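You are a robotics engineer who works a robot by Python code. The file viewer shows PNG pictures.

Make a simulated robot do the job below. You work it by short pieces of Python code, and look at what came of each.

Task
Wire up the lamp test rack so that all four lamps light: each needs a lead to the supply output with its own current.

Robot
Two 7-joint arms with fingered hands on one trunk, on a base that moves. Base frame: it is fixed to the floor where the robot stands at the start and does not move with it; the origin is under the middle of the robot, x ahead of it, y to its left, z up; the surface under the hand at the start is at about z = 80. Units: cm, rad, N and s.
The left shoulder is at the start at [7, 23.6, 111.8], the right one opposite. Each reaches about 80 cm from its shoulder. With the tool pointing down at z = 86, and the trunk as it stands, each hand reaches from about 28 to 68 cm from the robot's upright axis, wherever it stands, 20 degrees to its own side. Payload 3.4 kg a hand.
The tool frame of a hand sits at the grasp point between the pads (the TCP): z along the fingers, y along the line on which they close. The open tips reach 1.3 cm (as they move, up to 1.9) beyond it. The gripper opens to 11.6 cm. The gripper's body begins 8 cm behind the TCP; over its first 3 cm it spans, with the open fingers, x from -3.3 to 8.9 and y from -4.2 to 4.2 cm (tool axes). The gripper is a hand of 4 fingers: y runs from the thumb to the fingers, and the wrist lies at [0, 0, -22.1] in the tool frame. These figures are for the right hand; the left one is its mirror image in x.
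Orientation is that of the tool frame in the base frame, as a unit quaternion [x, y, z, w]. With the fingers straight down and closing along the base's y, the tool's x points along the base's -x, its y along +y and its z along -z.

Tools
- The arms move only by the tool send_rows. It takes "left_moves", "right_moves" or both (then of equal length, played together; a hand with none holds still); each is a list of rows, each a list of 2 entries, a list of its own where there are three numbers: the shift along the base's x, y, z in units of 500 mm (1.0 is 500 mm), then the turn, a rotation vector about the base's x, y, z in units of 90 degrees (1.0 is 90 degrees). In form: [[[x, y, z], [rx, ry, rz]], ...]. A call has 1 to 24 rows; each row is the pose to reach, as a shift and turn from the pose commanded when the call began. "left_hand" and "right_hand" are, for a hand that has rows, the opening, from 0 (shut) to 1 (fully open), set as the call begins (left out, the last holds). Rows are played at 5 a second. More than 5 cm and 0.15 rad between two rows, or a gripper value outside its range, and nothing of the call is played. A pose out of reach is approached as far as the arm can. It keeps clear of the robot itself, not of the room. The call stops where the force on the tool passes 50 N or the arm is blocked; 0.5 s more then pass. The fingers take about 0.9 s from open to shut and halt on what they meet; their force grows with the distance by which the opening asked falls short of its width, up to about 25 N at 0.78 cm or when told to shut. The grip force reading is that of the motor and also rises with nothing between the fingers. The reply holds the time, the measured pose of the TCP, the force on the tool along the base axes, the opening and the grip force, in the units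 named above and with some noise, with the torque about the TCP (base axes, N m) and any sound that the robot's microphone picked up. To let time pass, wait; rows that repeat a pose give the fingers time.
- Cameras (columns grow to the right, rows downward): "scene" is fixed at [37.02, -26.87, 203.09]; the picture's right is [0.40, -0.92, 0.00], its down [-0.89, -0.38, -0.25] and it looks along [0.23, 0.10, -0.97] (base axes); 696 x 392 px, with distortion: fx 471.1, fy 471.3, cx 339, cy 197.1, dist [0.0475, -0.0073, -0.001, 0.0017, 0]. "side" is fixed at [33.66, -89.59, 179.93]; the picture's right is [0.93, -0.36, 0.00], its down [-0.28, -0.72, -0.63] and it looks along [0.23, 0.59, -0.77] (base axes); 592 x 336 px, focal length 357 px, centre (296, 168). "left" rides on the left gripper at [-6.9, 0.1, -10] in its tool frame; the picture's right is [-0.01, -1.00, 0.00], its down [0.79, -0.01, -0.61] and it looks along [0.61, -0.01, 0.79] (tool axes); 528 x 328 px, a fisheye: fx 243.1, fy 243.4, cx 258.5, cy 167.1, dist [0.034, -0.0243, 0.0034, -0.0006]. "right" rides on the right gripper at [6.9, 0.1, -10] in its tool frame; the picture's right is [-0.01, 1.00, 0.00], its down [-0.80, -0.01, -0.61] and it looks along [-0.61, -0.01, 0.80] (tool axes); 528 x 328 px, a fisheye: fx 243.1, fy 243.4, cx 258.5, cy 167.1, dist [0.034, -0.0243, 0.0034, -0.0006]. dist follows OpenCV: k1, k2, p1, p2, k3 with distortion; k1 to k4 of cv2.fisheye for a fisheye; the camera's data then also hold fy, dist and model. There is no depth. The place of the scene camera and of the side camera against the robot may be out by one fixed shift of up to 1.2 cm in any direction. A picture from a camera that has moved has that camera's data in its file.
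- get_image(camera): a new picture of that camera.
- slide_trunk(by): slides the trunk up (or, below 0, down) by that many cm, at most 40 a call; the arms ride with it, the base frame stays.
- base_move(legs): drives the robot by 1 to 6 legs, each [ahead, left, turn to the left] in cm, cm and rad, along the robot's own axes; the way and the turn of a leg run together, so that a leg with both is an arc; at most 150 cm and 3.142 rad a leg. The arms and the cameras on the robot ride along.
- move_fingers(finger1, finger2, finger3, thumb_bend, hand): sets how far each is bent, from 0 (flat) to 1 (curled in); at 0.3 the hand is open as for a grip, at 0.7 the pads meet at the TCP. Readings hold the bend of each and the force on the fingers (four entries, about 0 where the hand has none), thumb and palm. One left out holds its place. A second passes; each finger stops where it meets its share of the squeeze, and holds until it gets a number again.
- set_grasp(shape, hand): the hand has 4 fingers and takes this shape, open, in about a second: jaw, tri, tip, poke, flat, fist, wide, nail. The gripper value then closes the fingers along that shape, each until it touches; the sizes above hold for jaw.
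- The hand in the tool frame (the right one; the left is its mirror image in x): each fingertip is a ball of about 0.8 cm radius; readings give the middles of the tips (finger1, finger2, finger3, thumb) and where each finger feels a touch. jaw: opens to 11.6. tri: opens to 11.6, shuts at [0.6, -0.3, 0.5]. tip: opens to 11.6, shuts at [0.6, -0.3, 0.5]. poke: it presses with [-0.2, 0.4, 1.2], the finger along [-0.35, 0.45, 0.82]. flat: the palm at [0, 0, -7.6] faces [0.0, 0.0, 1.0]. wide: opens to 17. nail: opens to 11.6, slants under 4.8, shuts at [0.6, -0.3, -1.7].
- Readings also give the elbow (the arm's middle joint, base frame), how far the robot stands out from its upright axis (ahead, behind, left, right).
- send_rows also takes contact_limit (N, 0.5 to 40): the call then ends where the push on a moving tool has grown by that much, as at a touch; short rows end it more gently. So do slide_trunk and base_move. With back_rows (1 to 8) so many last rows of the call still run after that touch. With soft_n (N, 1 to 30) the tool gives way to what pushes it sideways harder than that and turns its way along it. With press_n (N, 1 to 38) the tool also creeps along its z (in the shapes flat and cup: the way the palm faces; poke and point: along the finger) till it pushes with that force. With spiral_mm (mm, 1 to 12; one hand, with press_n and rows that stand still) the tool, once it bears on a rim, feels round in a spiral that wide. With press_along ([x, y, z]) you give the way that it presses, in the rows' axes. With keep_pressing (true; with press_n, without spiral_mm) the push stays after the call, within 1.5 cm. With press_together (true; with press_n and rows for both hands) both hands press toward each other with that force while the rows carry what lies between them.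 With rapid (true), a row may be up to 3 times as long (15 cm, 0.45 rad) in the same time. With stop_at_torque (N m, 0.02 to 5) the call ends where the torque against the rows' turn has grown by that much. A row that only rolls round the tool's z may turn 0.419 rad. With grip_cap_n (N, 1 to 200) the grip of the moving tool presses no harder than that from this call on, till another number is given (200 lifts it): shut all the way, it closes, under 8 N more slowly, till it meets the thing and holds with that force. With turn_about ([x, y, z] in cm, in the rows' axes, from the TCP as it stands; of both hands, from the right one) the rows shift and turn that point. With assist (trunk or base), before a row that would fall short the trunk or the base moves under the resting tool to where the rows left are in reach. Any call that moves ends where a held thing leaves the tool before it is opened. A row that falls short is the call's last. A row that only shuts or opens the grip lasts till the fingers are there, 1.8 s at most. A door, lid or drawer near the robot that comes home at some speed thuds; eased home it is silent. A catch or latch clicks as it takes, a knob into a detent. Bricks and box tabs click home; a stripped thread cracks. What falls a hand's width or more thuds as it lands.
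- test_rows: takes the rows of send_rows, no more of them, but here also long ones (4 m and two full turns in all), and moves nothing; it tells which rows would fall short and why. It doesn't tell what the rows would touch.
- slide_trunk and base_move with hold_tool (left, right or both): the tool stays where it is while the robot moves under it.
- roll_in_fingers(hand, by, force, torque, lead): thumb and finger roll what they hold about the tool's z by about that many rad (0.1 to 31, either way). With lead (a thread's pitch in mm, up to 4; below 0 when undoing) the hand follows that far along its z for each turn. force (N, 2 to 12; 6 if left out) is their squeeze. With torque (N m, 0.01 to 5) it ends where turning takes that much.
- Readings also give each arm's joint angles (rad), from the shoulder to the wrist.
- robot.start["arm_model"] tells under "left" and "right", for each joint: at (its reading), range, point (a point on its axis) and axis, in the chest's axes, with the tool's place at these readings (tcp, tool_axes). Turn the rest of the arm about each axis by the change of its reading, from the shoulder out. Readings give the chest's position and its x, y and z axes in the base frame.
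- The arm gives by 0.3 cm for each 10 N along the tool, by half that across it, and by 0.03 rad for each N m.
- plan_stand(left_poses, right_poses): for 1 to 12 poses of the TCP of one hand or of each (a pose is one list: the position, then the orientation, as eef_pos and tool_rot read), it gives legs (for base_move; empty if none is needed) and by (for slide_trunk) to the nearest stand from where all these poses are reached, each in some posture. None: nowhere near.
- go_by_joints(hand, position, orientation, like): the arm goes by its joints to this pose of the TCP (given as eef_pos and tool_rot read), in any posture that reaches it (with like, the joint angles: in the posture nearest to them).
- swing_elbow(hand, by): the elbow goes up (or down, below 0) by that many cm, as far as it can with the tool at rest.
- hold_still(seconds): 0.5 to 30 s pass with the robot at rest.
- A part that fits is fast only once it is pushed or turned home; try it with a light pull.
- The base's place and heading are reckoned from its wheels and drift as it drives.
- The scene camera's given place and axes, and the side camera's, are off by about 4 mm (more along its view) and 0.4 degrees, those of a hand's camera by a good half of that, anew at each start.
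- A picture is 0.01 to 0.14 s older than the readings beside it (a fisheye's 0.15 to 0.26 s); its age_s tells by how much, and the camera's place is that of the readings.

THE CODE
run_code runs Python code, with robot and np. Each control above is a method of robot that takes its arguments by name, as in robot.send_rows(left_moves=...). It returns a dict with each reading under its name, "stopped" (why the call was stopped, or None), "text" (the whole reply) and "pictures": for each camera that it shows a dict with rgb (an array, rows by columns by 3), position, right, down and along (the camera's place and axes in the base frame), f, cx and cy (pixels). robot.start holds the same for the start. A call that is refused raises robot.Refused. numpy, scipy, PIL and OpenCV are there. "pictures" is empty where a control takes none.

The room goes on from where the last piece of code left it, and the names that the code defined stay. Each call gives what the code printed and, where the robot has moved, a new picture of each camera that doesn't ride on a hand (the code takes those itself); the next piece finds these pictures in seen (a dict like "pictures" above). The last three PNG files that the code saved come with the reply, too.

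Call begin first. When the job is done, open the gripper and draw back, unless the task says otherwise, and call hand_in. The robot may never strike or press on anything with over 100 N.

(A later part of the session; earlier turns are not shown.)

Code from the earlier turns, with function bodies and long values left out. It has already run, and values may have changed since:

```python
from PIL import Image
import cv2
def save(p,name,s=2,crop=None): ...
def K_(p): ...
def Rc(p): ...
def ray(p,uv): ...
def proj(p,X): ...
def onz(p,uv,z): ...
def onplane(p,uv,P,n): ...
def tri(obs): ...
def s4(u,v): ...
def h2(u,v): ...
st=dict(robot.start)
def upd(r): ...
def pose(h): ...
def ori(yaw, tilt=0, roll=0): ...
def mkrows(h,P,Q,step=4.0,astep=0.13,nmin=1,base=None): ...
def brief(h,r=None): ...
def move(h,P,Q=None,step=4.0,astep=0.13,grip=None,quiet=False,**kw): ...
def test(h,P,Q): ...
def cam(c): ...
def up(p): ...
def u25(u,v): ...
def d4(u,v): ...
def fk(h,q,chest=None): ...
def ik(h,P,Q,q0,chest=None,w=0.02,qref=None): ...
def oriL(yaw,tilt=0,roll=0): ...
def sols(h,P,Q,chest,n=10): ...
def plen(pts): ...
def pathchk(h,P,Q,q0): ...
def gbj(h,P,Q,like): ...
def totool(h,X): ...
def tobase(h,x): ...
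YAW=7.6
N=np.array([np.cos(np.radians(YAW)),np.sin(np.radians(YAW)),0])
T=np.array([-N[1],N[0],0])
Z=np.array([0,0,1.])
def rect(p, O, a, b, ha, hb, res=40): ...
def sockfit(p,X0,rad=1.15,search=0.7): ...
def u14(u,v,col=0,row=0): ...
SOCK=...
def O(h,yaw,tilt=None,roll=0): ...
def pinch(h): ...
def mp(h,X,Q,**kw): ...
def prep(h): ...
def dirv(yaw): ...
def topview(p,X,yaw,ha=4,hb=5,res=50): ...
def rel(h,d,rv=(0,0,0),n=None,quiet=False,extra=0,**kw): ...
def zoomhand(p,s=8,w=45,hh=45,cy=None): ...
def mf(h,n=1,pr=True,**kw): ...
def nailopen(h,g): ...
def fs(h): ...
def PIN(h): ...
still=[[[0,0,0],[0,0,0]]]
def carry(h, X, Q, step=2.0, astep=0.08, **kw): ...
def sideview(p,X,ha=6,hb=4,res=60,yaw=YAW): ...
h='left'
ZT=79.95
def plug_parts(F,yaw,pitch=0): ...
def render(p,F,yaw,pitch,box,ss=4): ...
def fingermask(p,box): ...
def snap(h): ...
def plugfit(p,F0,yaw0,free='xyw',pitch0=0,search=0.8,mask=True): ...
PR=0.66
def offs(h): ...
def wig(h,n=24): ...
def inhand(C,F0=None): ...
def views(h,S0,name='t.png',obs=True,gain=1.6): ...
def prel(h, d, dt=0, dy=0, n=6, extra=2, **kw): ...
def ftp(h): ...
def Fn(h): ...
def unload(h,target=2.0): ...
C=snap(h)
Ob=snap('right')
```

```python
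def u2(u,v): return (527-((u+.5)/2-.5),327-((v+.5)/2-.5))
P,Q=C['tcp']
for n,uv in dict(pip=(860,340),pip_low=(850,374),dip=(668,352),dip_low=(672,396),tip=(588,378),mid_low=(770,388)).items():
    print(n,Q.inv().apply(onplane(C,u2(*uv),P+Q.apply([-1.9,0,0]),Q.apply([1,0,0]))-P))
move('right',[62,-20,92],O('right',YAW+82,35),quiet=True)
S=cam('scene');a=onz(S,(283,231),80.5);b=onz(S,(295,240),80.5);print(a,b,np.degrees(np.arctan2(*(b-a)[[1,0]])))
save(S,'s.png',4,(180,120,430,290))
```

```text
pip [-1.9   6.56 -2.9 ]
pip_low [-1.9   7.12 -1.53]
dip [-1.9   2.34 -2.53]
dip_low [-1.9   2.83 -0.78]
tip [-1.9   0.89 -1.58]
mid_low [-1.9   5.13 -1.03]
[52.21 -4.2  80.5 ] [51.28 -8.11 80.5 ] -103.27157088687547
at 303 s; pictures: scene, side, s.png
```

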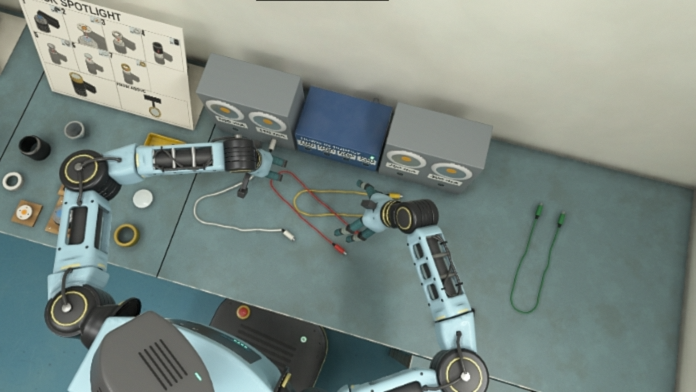

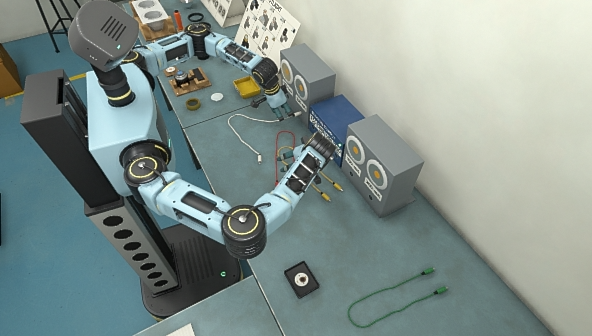

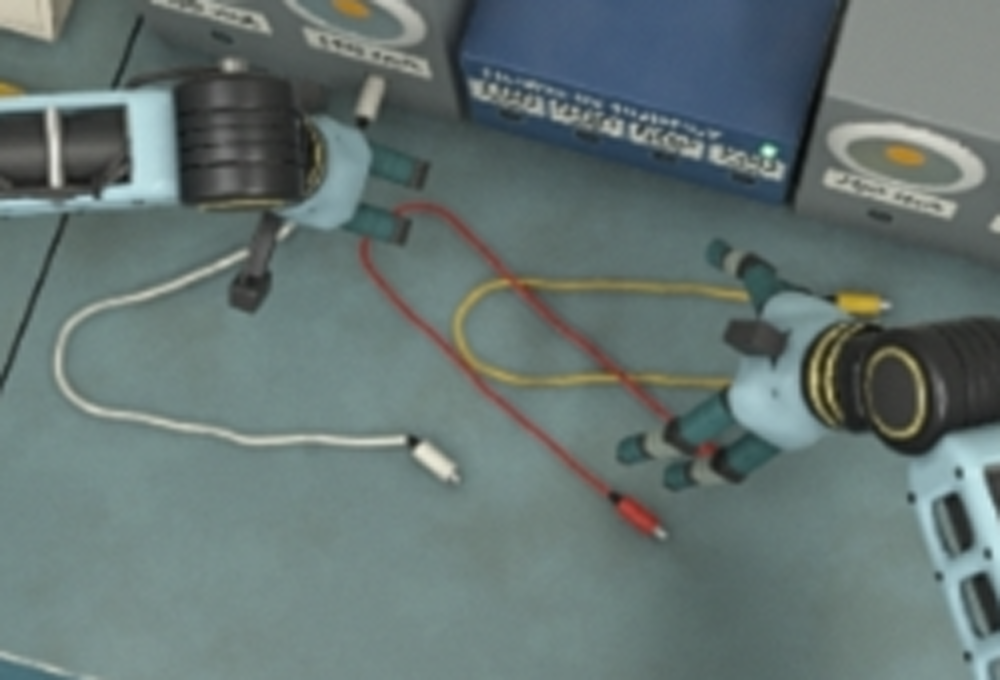

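```python
def hover(h,Fg,yawg,dz=3.5):
    X=np.array([Fg[0],Fg[1],80.6])-1.5*dirv(yawg)
    if pinch(h)[2]<87.5 and np.linalg.norm((pinch(h)-X)[:2])>4: rel(h,[0,0,88-pinch(h)[2]],quiet=True)
    mp(h,X+[0,0,max(dz,min(8,pinch(h)[2]-80.6))],O(h,yawg,0),quiet=True,grip=0.2)
    mp(h,X+[0,0,dz],O(h,yawg,0),quiet=True)
    C=snap(h);F,yw,_,c,im=plugfit(C,[Fg[0],Fg[1],ZT+PR],yawg,search=1.0)
    print('plug face',F,'yaw',round(yw,1),'cost',round(c),'joints',st[h+'_joint angles'],'stop',st['stopped'])
    big=cv2.resize(up(C),(966,600),interpolation=cv2.INTER_CUBIC)
    Image.fromarray(np.hstack([im,big])).save('t.png');return F,yw
move('right',[62,-26,92],O('right',YAW+82,35),quiet=True)
F,yw=hover('left',[51.3,-7.6],-105)
```

```text
plug face [50.91 -6.55 80.61] yaw -107.7 cost 151 joints [1.417, 0.353, -1.648, 1.784, 1.396, -1.473, -1.96] stop None
at 310 s; pictures: scene, side, t.png
```

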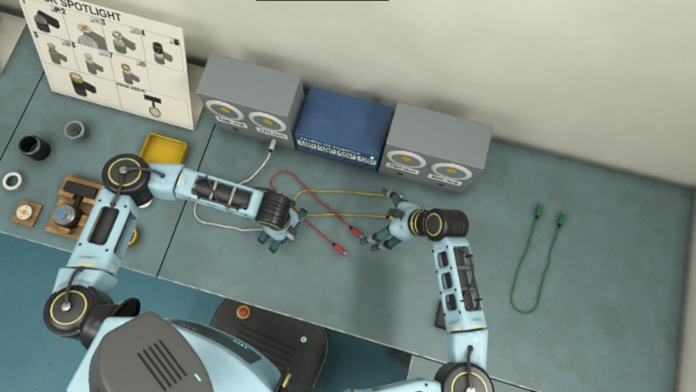

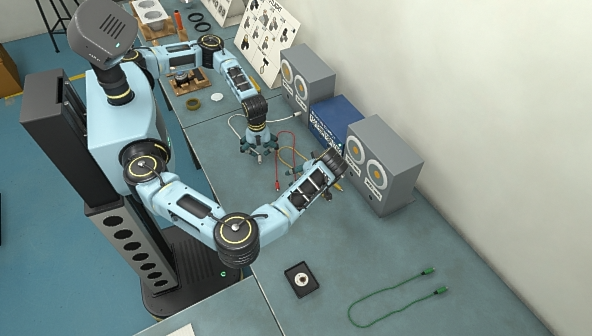

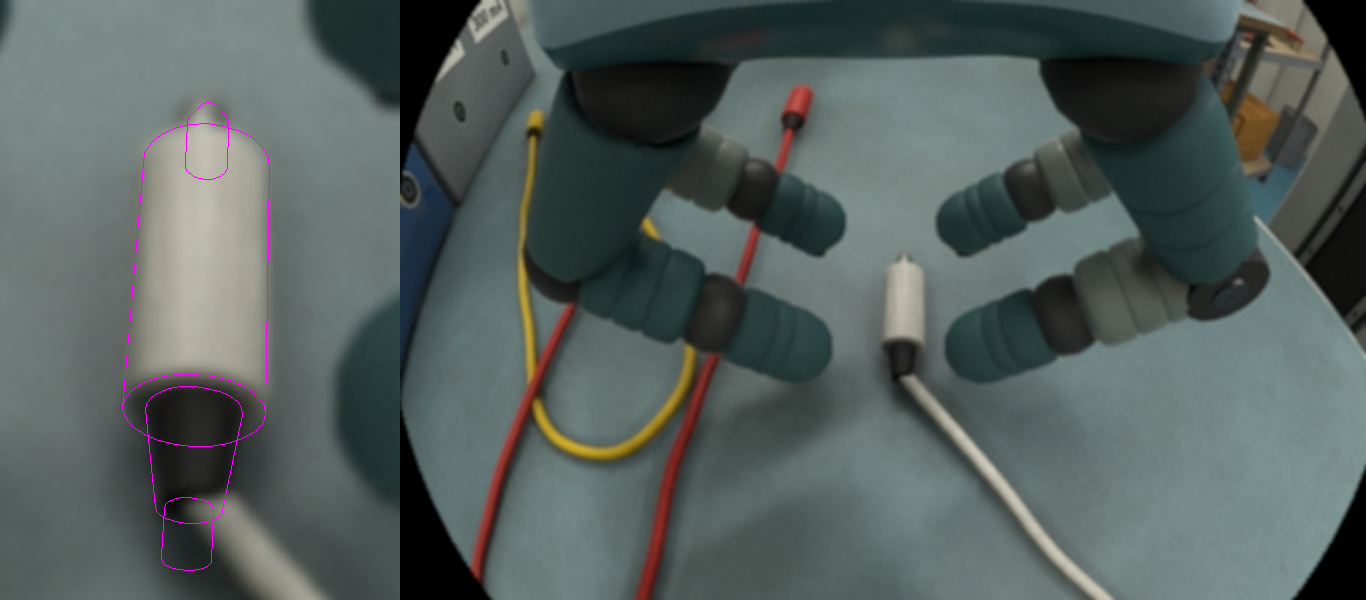

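```python
def grab(h,F,yw,tilt=-3,back=1.9,press=7):
    Xp=F-back*dirv(yw)
    mp(h,[Xp[0],Xp[1],82.6],O(h,yw,tilt),grip=0.17,quiet=True)
    # centre on the plug by the hand's own camera
    C=snap(h);F2,yw2,_,c,im=plugfit(C,F,yw,search=0)
    d=F2-back*dirv(yw2)-pinch(h);d[2]=81.4-pinch(h)[2];print('refit',F2,round(yw2,1),'shift',d)
    if np.linalg.norm(d[:2])>0.6: d[:2]=0;yw2=yw
    prel(h,d,dy=np.clip(yw2-yw,-4,4),n=3,extra=0)
    r=rel(h,[0,0,-1.0],n=10,contact_limit=2.0,quiet=True);print('touch z',pinch(h)[2],st[h+'_finger forces'])
    r=upd(robot.send_rows(**{h+'_moves':still*4},press_n=press));print(st[h+'_finger forces'],st.get(h+'_touch'))
    r=upd(robot.send_rows(**{h+'_moves':still*6,h+'_hand':0.0},press_n=press,grip_cap_n=5));offs(h)
    im1=zoomhand(snap(h),5)
    rel(h,[0,0,1.2],n=2,quiet=True);rel(h,[0,0,3],n=4,quiet=True);C=snap(h);offs(h)
    Image.fromarray(np.hstack([im1,zoomhand(C,5),cv2.resize(up(C),(724,450),interpolation=cv2.INTER_CUBIC)])).save('t.png')
grab('left',F,yw,-6)
```

```text
refit [50.97 -6.7  80.61] -108.3 shift [-0.03 -0.22 -1.3 ]
left pinch [51.57 -4.95 81.42] F(n,t,z) [-0.52 -0.84  0.6 ] ff [0.0, 0.1, 0.1, 0.0] stop None []
touch z 80.9350670426253 [0.0, 0.1, 0.3, 0.0, 0.0, 0.0]
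[0.0, 3.0, 3.1, 0.0, 0.0, 0.0] [None, [2.26, 1.59, -0.95], [2.27, -1.46, -0.88], None]
   dz 0.39 tipz -1.86 touchz -1.47 gap 2.47 ff [0.0, 3.9, 4.6, 0.0, 0.0] motor 4.3 F [0.4, -0.9, 4.7]
   dz 0.17 tipz -1.8 touchz -1.63 gap 2.43 ff [0.0, 2.6, 2.5, 0.0, 0.1] motor 5.4 F [0.1, 0.0, 0.0]
at 321 s; pictures: scene, side, t.png
```

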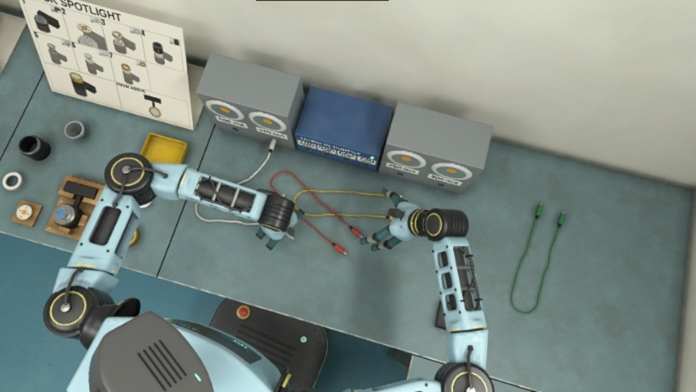

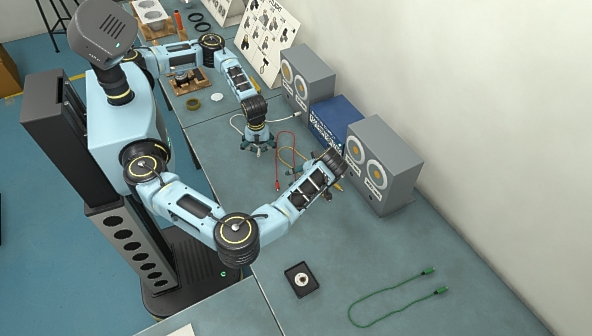

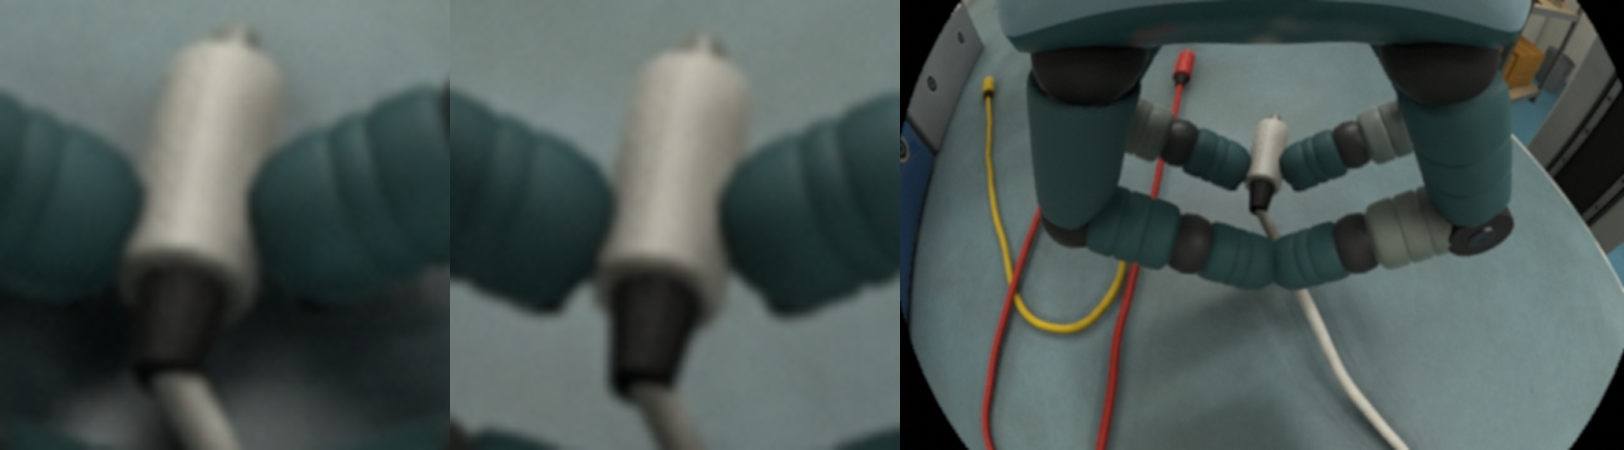

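```python
h='left'
carry(h,[53,-3,83],O(h,-45,-3))
def putdown(h):
    rel(h,[0,0,81.5-pinch(h)[2]],n=3,quiet=True)
    rel(h,[0,0,-0.8],n=6,contact_limit=2.0)
    upd(robot.send_rows(**{h+'_moves':still*3,h+'_hand':0.2}))
    X,y0,_=inhand(dict(hand=h,tcp=pose(h)))
    rel(h,[0,0,2.8],n=3,quiet=True);return X+2*dirv(y0),y0
Fg,y0=putdown(h)
F,yw=hover(h,Fg,y0-8)
```

```text
left pinch [52.92 -2.98 82.94] F [0.6, -1.5, 0.2] ff [0.0, 2.6, 2.6, 0.0] stop None
left pinch [52.84 -3.01 80.92] F [0.4, 0.3, 2.1] ff [0.0, 2.8, 3.3, 0.0, 0.0, 0.0] stop None
plug face [53.45 -4.37 80.61] yaw -76.0 cost 163 joints [1.374, 0.436, -1.593, 1.836, 1.365, -1.515, -1.096] stop None
at 332 s; pictures: scene, side, t.png
```

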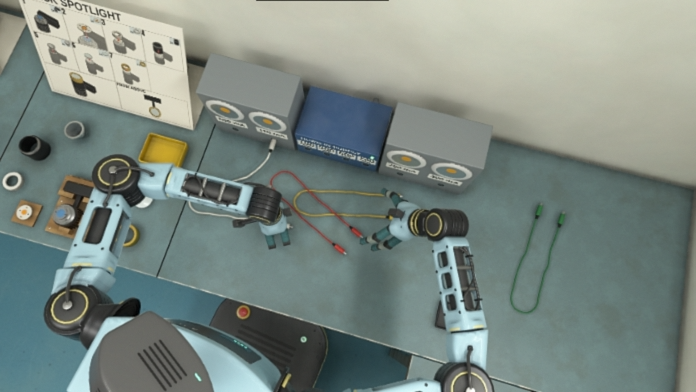

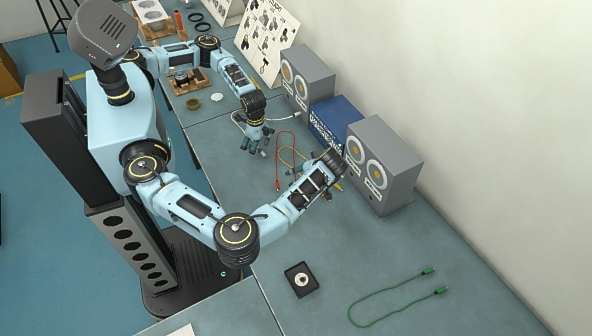

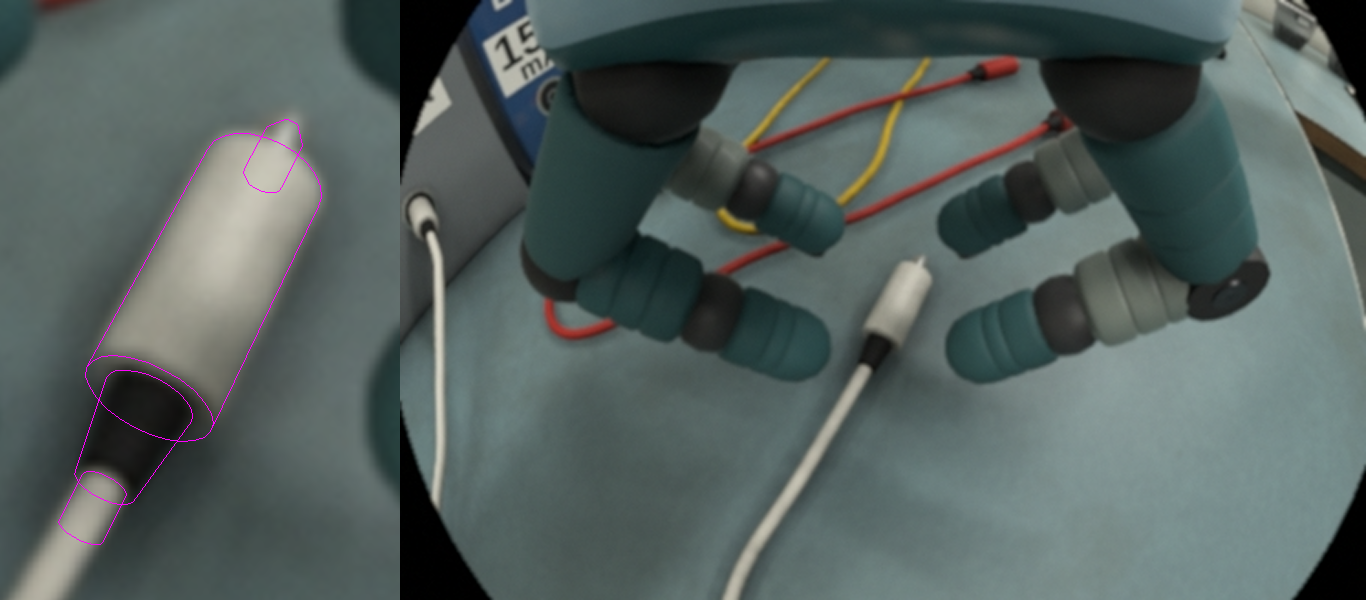

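```python
grab(h,F,yw,-3)
import shutil;shutil.copy('t.png','t0.png')
carry(h,SOCK['S150']-8*N+[0,0,0.6],O(h,YAW,0));offs(h)
def obspose(o,S0,lat=12.0,back=7.6):
    s=-1 if o=='right' else 1
    return S0+s*lat*T-back*N+[0,0,1.0],O(o,YAW-s*82,40)
def place_obs(o,S0,lat=12.0,dz=0):
    P,Q=obspose(o,S0,lat);P=P+[0,0,dz]
    move(o,P+[0,0,3]-1*N,Q,quiet=True);move(o,P,Q,contact_limit=4)
print(obspose('right',SOCK['L150']))
place_obs('right',SOCK['S150'])
def look_plug(h,obs=True):
    o='right' if h=='left' else 'left'
    C=snap(h);X,y0,p0=inhand(C)
    F,yw,pt,c,im=plugfit(C,X+2.1*dirv(y0)-[0,0,0.1],y0,'xywp',p0,search=0.2)
    print('own fit: face rel pinch (n,t,z)',np.array([(F-X)@v for v in(N,T,Z)]),'yaw in hand',round(yw-y0,1),'pitch in hand',round(pt-p0,1),round(c))
    ims=[im]
    if obs: ims.append(sideview(snap(o),X,5,3,100))
    Image.fromarray(np.hstack(ims)).save('t.png');return yw-y0
dy=look_plug(h)
```

```text
refit [53.59 -4.62 80.61] -77.4 shift [ 0.37 -0.28 -1.23]
left pinch [53.32 -2.79 81.41] F(n,t,z) [0.11 0.09 0.7 ] ff [0.0, 0.0, 0.0, 0.1] stop None []
touch z 80.872873505727 [0.1, 1.5, 0.7, 0.0, 0.1, 0.1]
[0.0, 2.9, 2.8, 0.0, 0.1, 0.1] [None, [2.34, 1.45, -0.91], [2.32, -1.57, -0.86], None]
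   dz 0.28 tipz -1.79 touchz -1.52 gap 2.52 ff [0.1, 9.3, 9.5, 0.0, 0.0] motor 4.6 F [0.2, 1.1, 5.9]
   dz 0.02 tipz -1.68 touchz -1.66 gap 2.45 ff [0.0, 5.3, 5.3, 0.0, 0.1] motor 5.0 F [0.3, 0.0, -0.4]
left pinch [65.98 -2.   85.09] F [0.4, 0.4, -0.2] ff [0.1, 5.3, 5.2, 0.0] stop None
   dz 0.07 tipz -1.68 touchz -1.61 gap 2.45 ff [0.1, 5.3, 5.2, 0.0, 0.1] motor 4.8 F [0.4, 0.4, -0.2]
(array([66.67, -4.4 , 85.55]), Rotation.from_matrix(array([[-0.01, -1.  ,  0.  ],
                            [-0.77,  0.01,  0.64],
                            [-0.64,  0.  , -0.77]])))
right p [ 67.81 -13.67  85.57] z [ 0.    0.65 -0.76] y [-1.    0.01  0.  ] F [-0.8, 0.1, -0.6] w 11.59 ff 0.1 stop None t 351.6
own fit: face rel pinch (n,t,z) [ 1.34  0.27 -0.1 ] yaw in hand 1.4 pitch in hand -1.0 120
at 353 s; pictures: scene, side, t0.png, t.png
```

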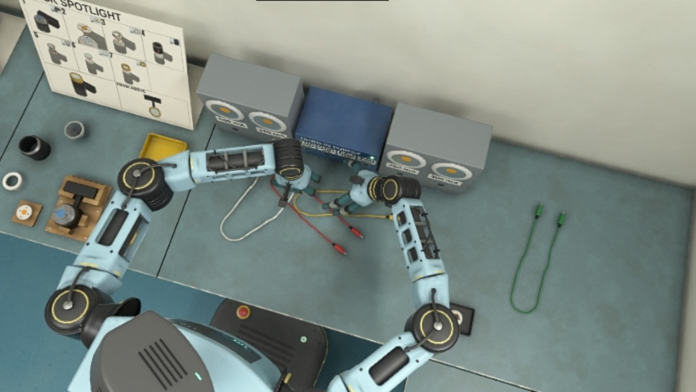

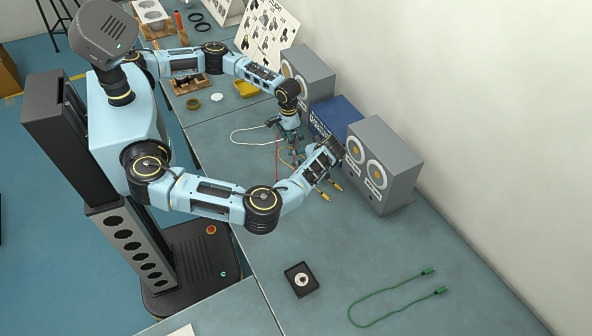

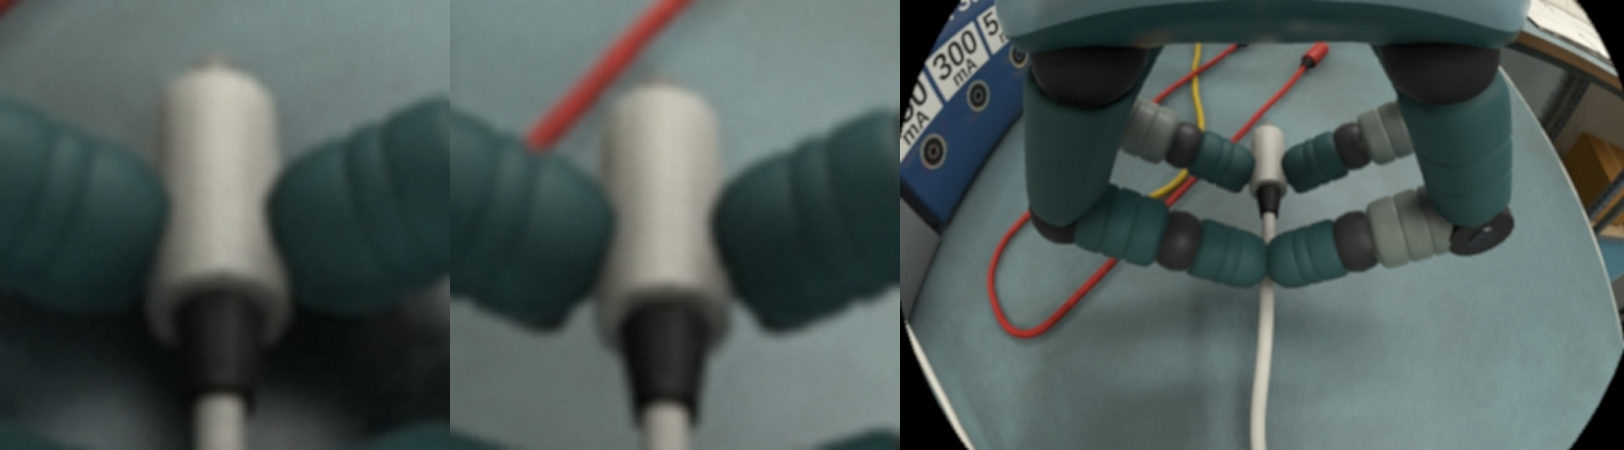

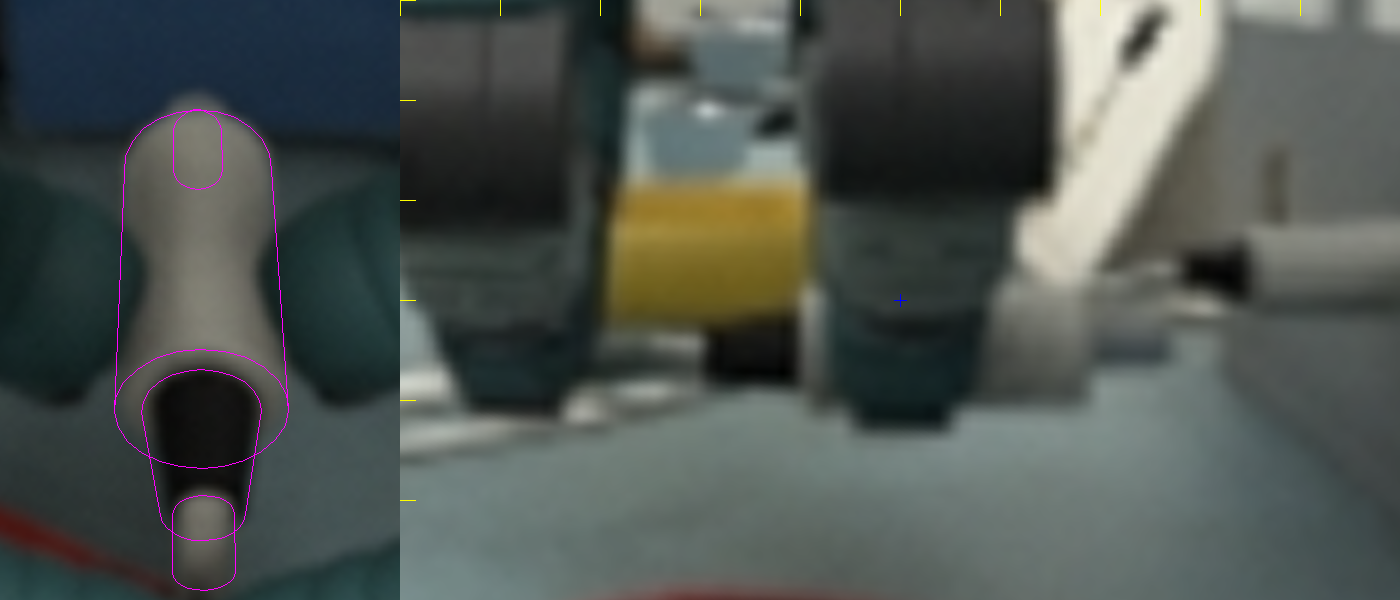

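```python
carry(h,SOCK['S150']-3.3*N-0.25*T+[0,0,-0.2],O(h,YAW-dy,6),step=0.6)
C,Ob=views(h,SOCK['S150']);offs(h)
```

```text
left pinch [70.47 -1.49 84.22] F [0.5, 0.8, 0.7] ff [0.0, 5.2, 5.0, 0.0] stop None
socket in own cam [73.84 -0.75 84.73] 0.03 pinch rel (n,t,z) [-3.42 -0.19 -0.32] meanF [0.19, -0.03, -0.13]
   dz 0.11 tipz -1.68 touchz -1.57 gap 2.45 ff [0.0, 5.3, 5.1, 0.0, 0.0] motor 4.3 F [-0.5, 0.8, 0.6]
at 355 s; pictures: scene, side, t.png
```

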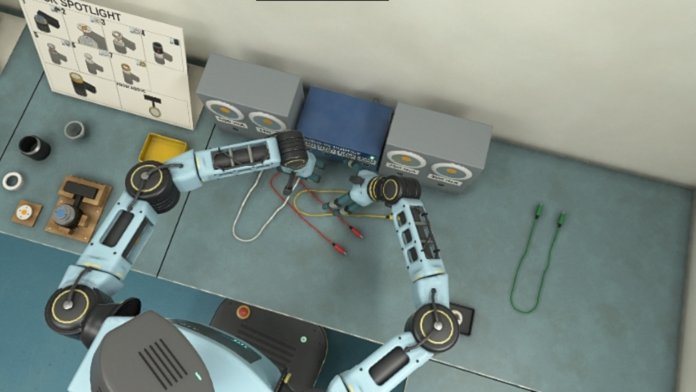

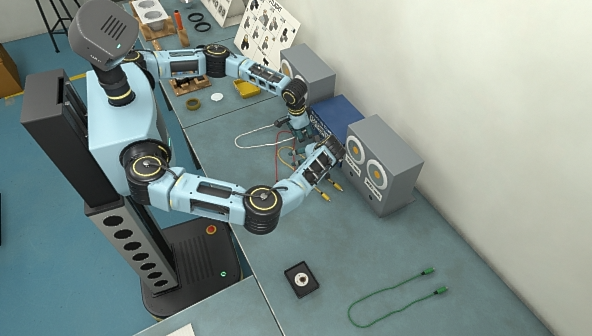

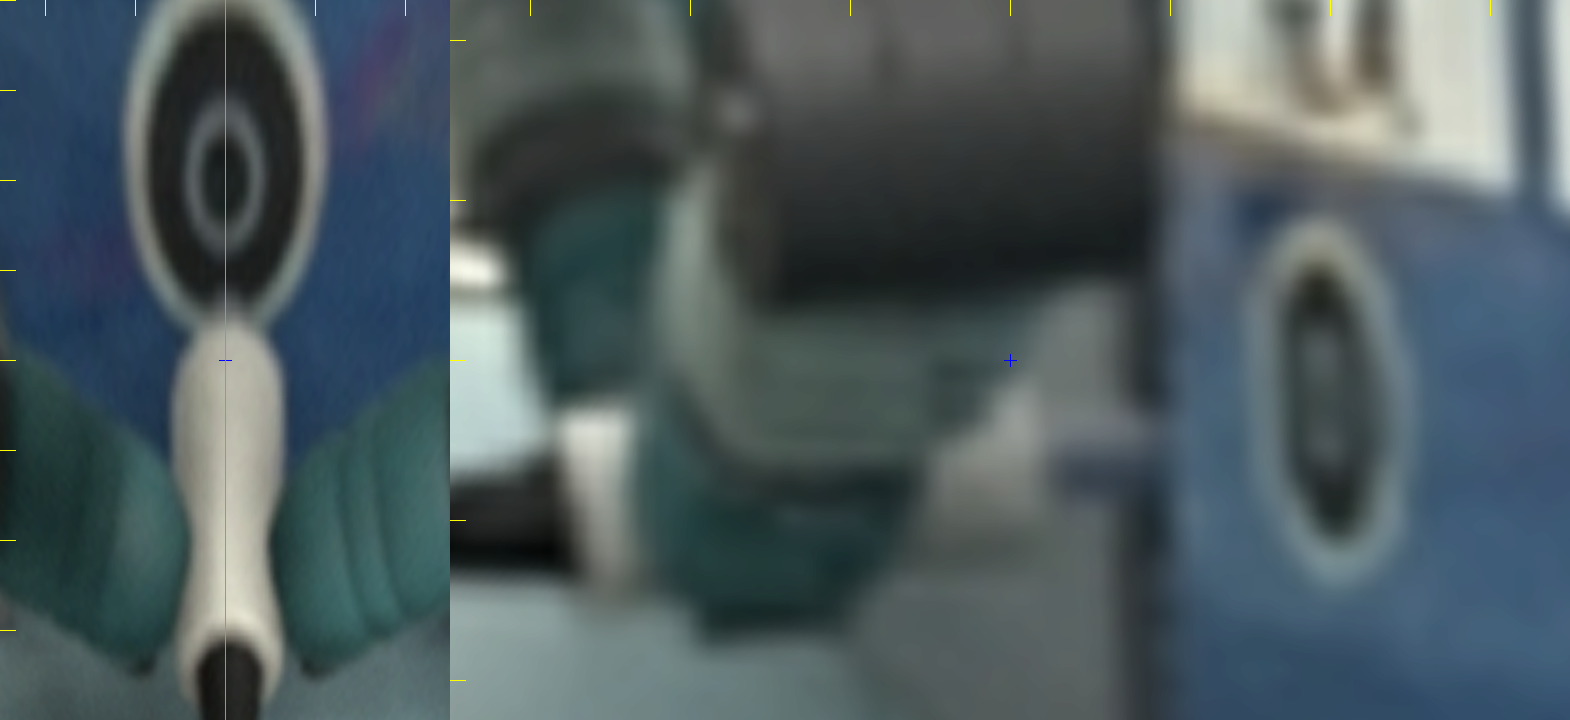

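```python
prel(h,0.7*N+0.03*T+[0,0,0.27],n=4)
C,Ob=views(h,SOCK['S150']);offs(h)
```

```text
left pinch [71.19 -1.32 84.48] F(n,t,z) [-0.11 -0.79 -0.1 ] ff [0.0, 5.2, 5.2, 0.1] stop None []
socket in own cam [73.85 -0.85 84.55] 0.43 pinch rel (n,t,z) [-2.7  -0.12 -0.07] meanF [-0.14, 0.31, -0.32]
   dz 0.09 tipz -1.68 touchz -1.58 gap 2.45 ff [0.0, 5.3, 5.0, 0.1, 0.0] motor 5.3 F [0.3, -0.2, -0.7]
at 357 s; pictures: scene, side, t.png
```

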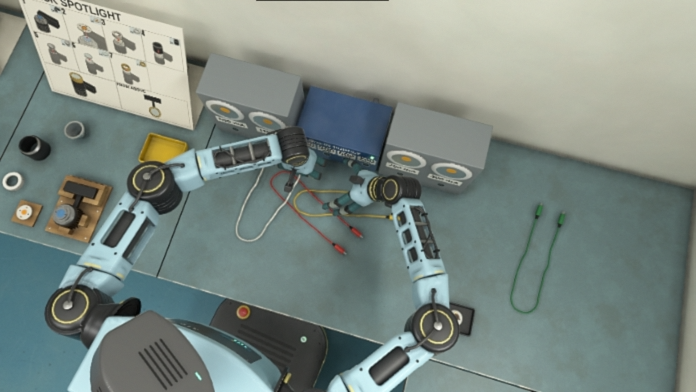

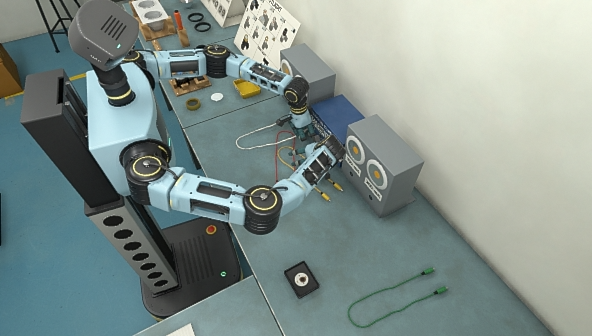

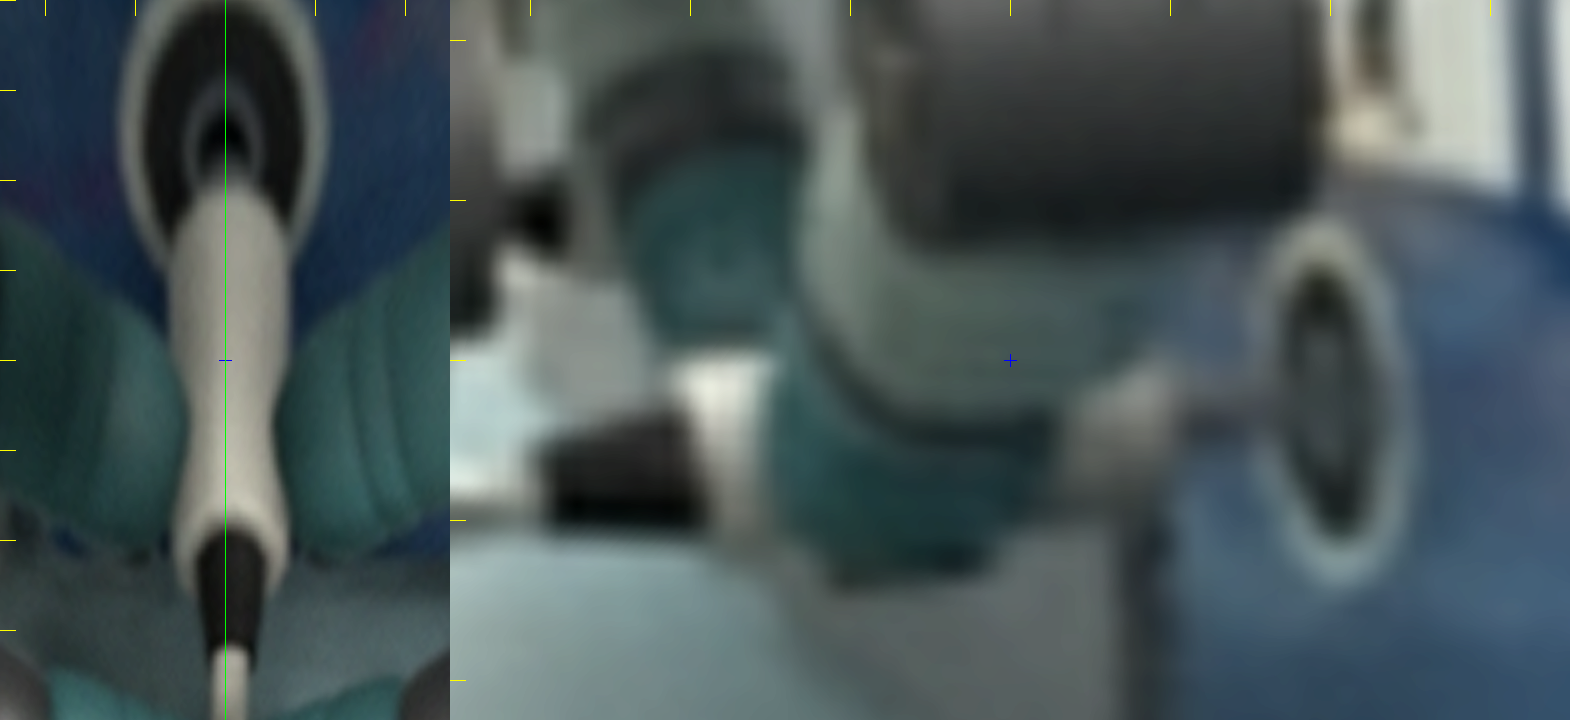

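```python
def feed(h,maxd=0.9,lim=1.3):
    tot=0;log=[]
    while tot<maxd-1e-6:
        rel(h,0.1*N,n=1,extra=3,quiet=True);tot+=0.1;log.append(round(Fn(h),1))
        if Fn(h)<-lim: break
    print('fed',round(tot,2),log);ftp(h)
prel(h,0.05*T,n=1)
feed(h)
C,Ob=views(h,SOCK['S150'],'t0.png');offs(h)
```

```text
left pinch [71.19 -1.32 84.51] F(n,t,z) [-0.53  0.57 -0.4 ] ff [0.0, 5.4, 5.1, 0.0] stop None []
fed 0.5 [0.2, 0.1, -0.1, -0.8, -2.4]
   F [-2.36  0.13 -0.16] M about pinch (Ncm) [-0.67 -2.64  1.83] tilt 5.8
socket in own cam [73.85 -0.85 84.55] 0.48 pinch rel (n,t,z) [-2.24 -0.06 -0.03] meanF [-2.53, -0.24, -0.13]
   dz 0.05 tipz -1.68 touchz -1.62 gap 2.45 ff [0.1, 5.1, 5.0, 0.0, 0.0] motor 5.7 F [-2.7, 0.3, -0.2]
at 363 s; pictures: scene, side, t0.png
```

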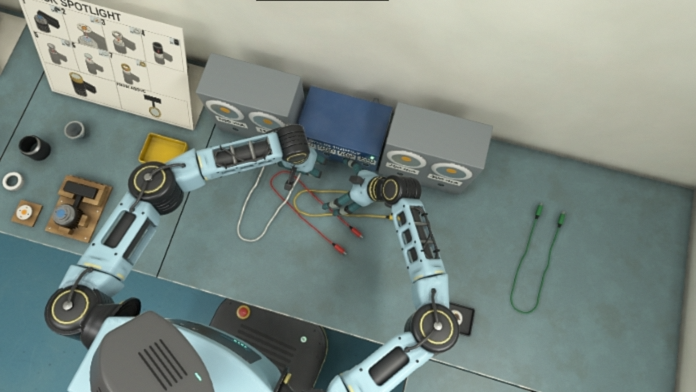

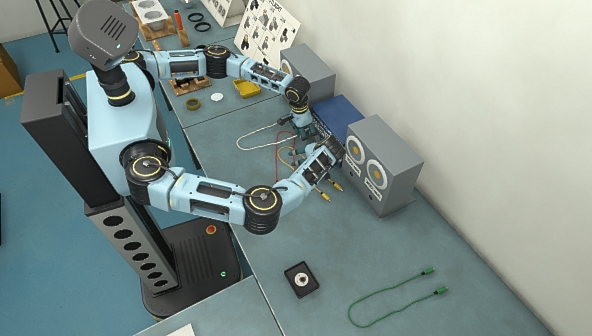

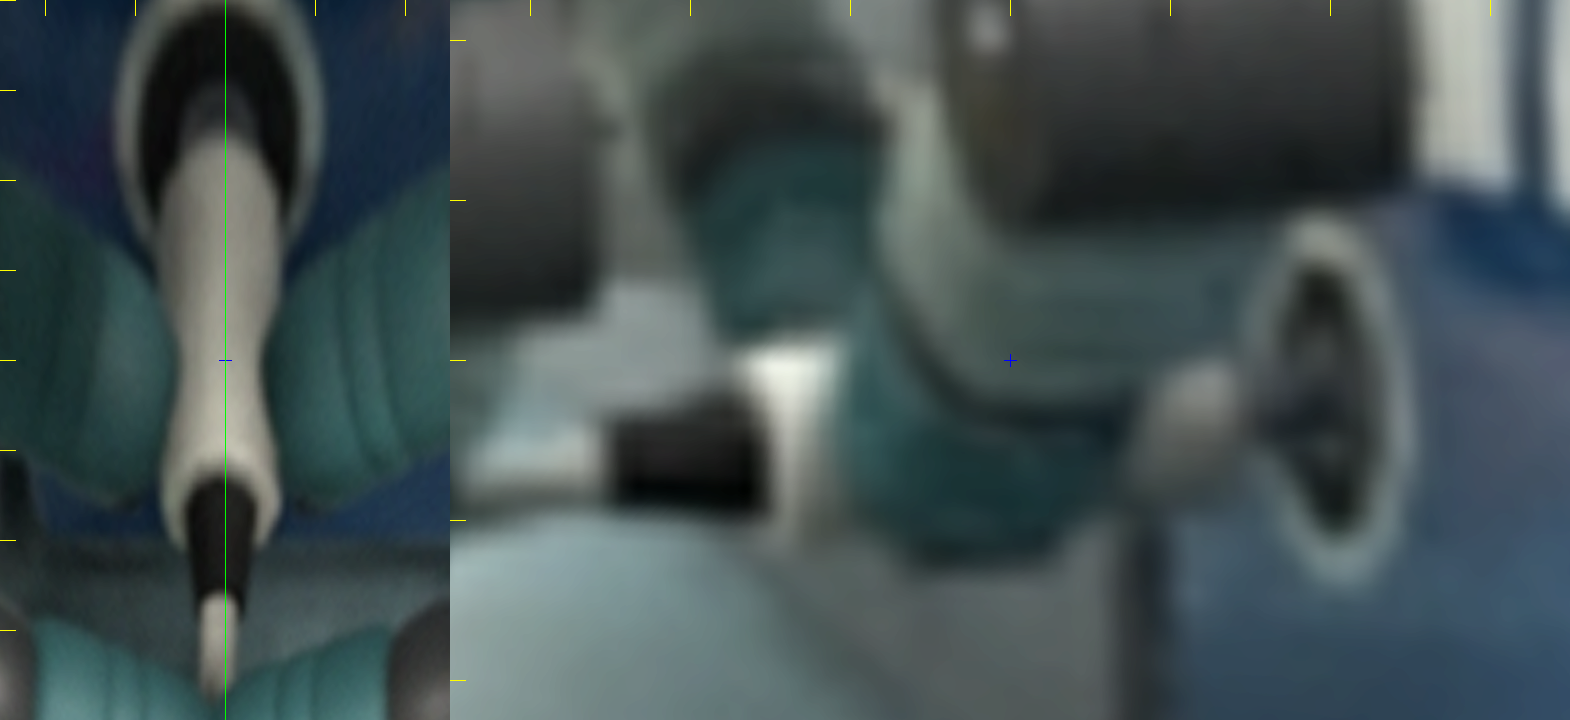

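```python
def level(h,dz,dts=(4,5),cap=14):
    prel(h,0.03*N+[0,0,dz],dt=dts[0],n=8);ftp(h)
    for d in dts[1:]: prel(h,[0,0,0.02],dt=d,n=8);ftp(h)
    upd(robot.send_rows(**{h+'_moves':still*5,h+'_hand':0.0},grip_cap_n=cap));offs(h);ftp(h)
level(h,0.24)
C,Ob=views(h,SOCK['S150']);offs(h)
```

```text
left pinch [71.62 -1.17 84.73] F(n,t,z) [-2.74 -0.14 -0.8 ] ff [0.0, 4.7, 4.3, 0.0] stop None []
   F [-2.86 -0.1  -0.41] M about pinch (Ncm) [ 0.5   3.07 -1.75] tilt 9.5
left pinch [71.64 -1.18 84.76] F(n,t,z) [-1.73  0.63 -0.4 ] ff [0.1, 3.9, 4.0, 0.0] stop None []
   F [-1.47 -0.23 -0.38] M about pinch (Ncm) [2.2  0.3  2.36] tilt 14.7
   dz 0.17 tipz -1.73 touchz -1.56 gap 2.18 ff [0.0, 4.0, 4.0, 0.0, 0.0] motor 5.0 F [-2.0, 0.4, -0.3]
   F [-1.9  -0.21 -0.3 ] M about pinch (Ncm) [ 0.99 -0.5  -2.65] tilt 14.8
socket in own cam [73.85 -0.85 84.55] 0.36 pinch rel (n,t,z) [-2.22 -0.02  0.2 ] meanF [-2.01, -0.2, -0.64]
   dz 0.2 tipz -1.73 touchz -1.53 gap 2.18 ff [0.0, 4.1, 4.0, 0.0, 0.1] motor 5.1 F [-2.6, -1.4, -0.3]
at 369 s; pictures: scene, side, t.png
```

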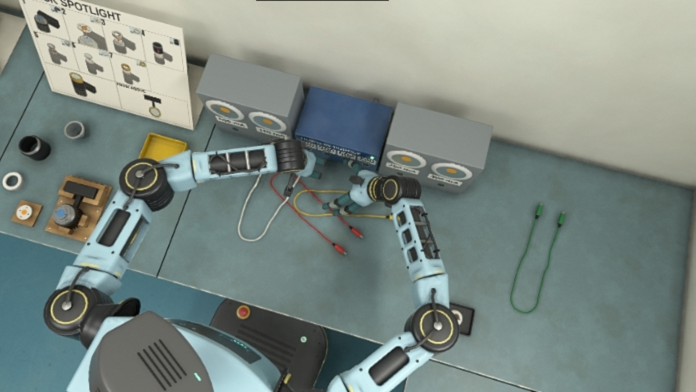

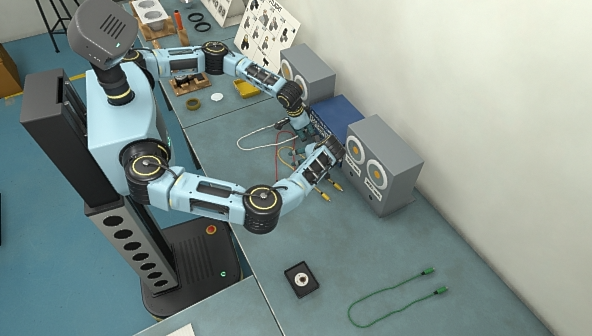

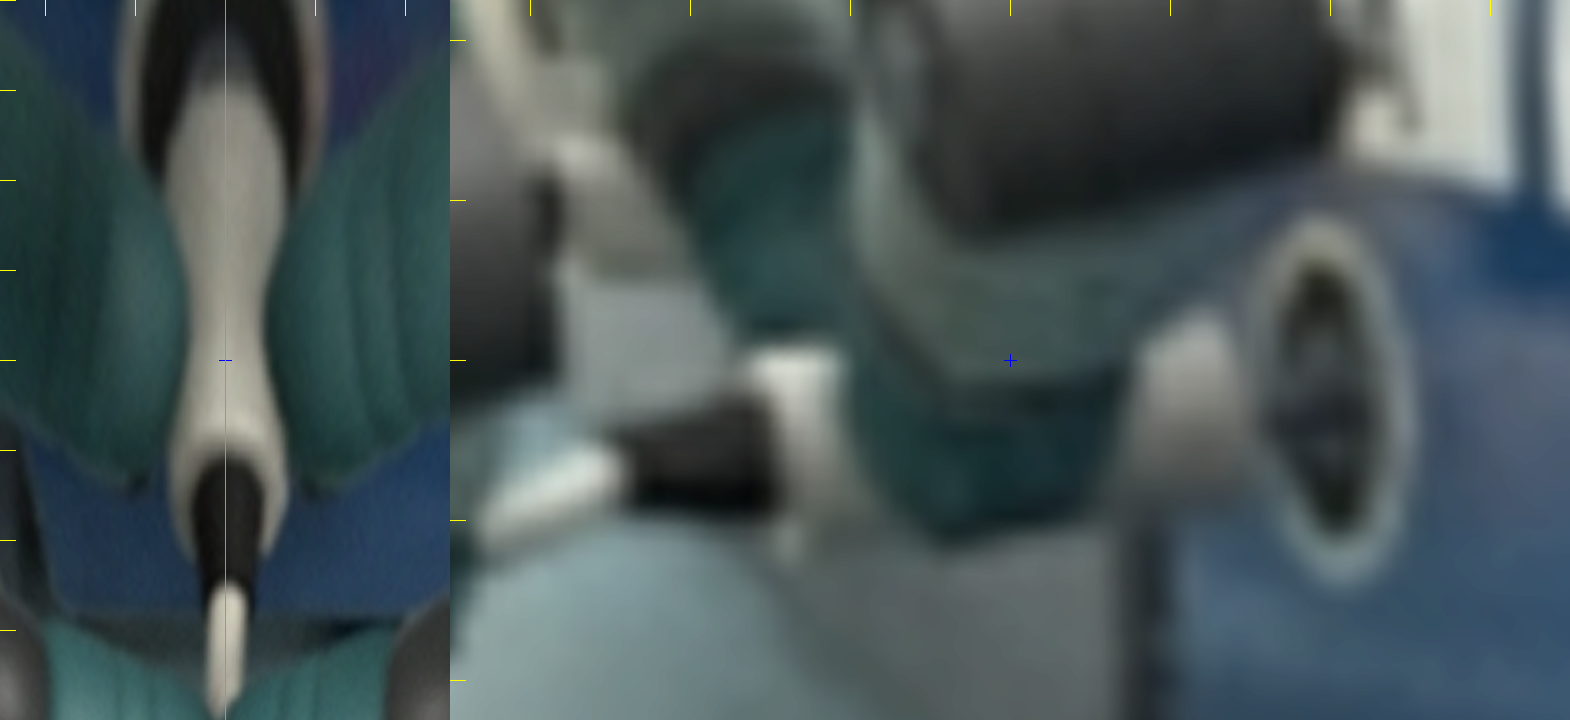

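```python
upd(robot.send_rows(left_moves=still*6,left_hand=0.0,grip_cap_n=20));offs(h);ftp(h)
for i in range(3):
    prel(h,0.08*N,n=1);ftp(h);offs(h)
    if Fn(h)<-4: break
C,Ob=views(h,SOCK['S150']);offs(h)
```

```text
dz 0.3 tipz -1.78 touchz -1.49 gap 2.25 ff [0.0, 4.1, 4.0, 0.0, 0.1] motor 5.3 F [-2.3, -0.8, -0.8]
   F [-2.52 -0.07 -0.49] M about pinch (Ncm) [-1.42  2.96  4.17] tilt 14.8
left pinch [71.66 -1.16 84.71] F(n,t,z) [-3.45 -0.15  0.  ] ff [0.0, 4.1, 4.1, 0.1] stop None []
   F [-2.7   0.09 -0.15] M about pinch (Ncm) [4.02 4.16 0.96] tilt 14.8
   dz 0.32 tipz -1.78 touchz -1.47 gap 2.25 ff [0.0, 4.1, 4.1, 0.1, 0.0] motor 5.3 F [-3.4, -0.6, 0.0]
left pinch [71.64 -1.3  84.69] F(n,t,z) [-4.31 -0.53 -0.3 ] ff [0.0, 4.3, 4.2, 0.0] stop None []
   F [-4.09 -0.68 -0.54] M about pinch (Ncm) [-3.14  3.33  0.06] tilt 14.8
   dz 0.26 tipz -1.78 touchz -1.52 gap 2.25 ff [0.0, 4.3, 4.2, 0.0, 0.0] motor 4.9 F [-4.2, -1.1, -0.3]
socket in own cam [73.85 -0.85 84.55] 0.33 pinch rel (n,t,z) [-2.24 -0.16  0.13] meanF [-3.81, -0.17, -0.73]
   dz 0.29 tipz -1.78 touchz -1.5 gap 2.25 ff [0.0, 4.4, 4.1, 0.1, 0.0] motor 4.6 F [-4.6, -0.6, -0.6]
at 372 s; pictures: scene, side, t.png
```

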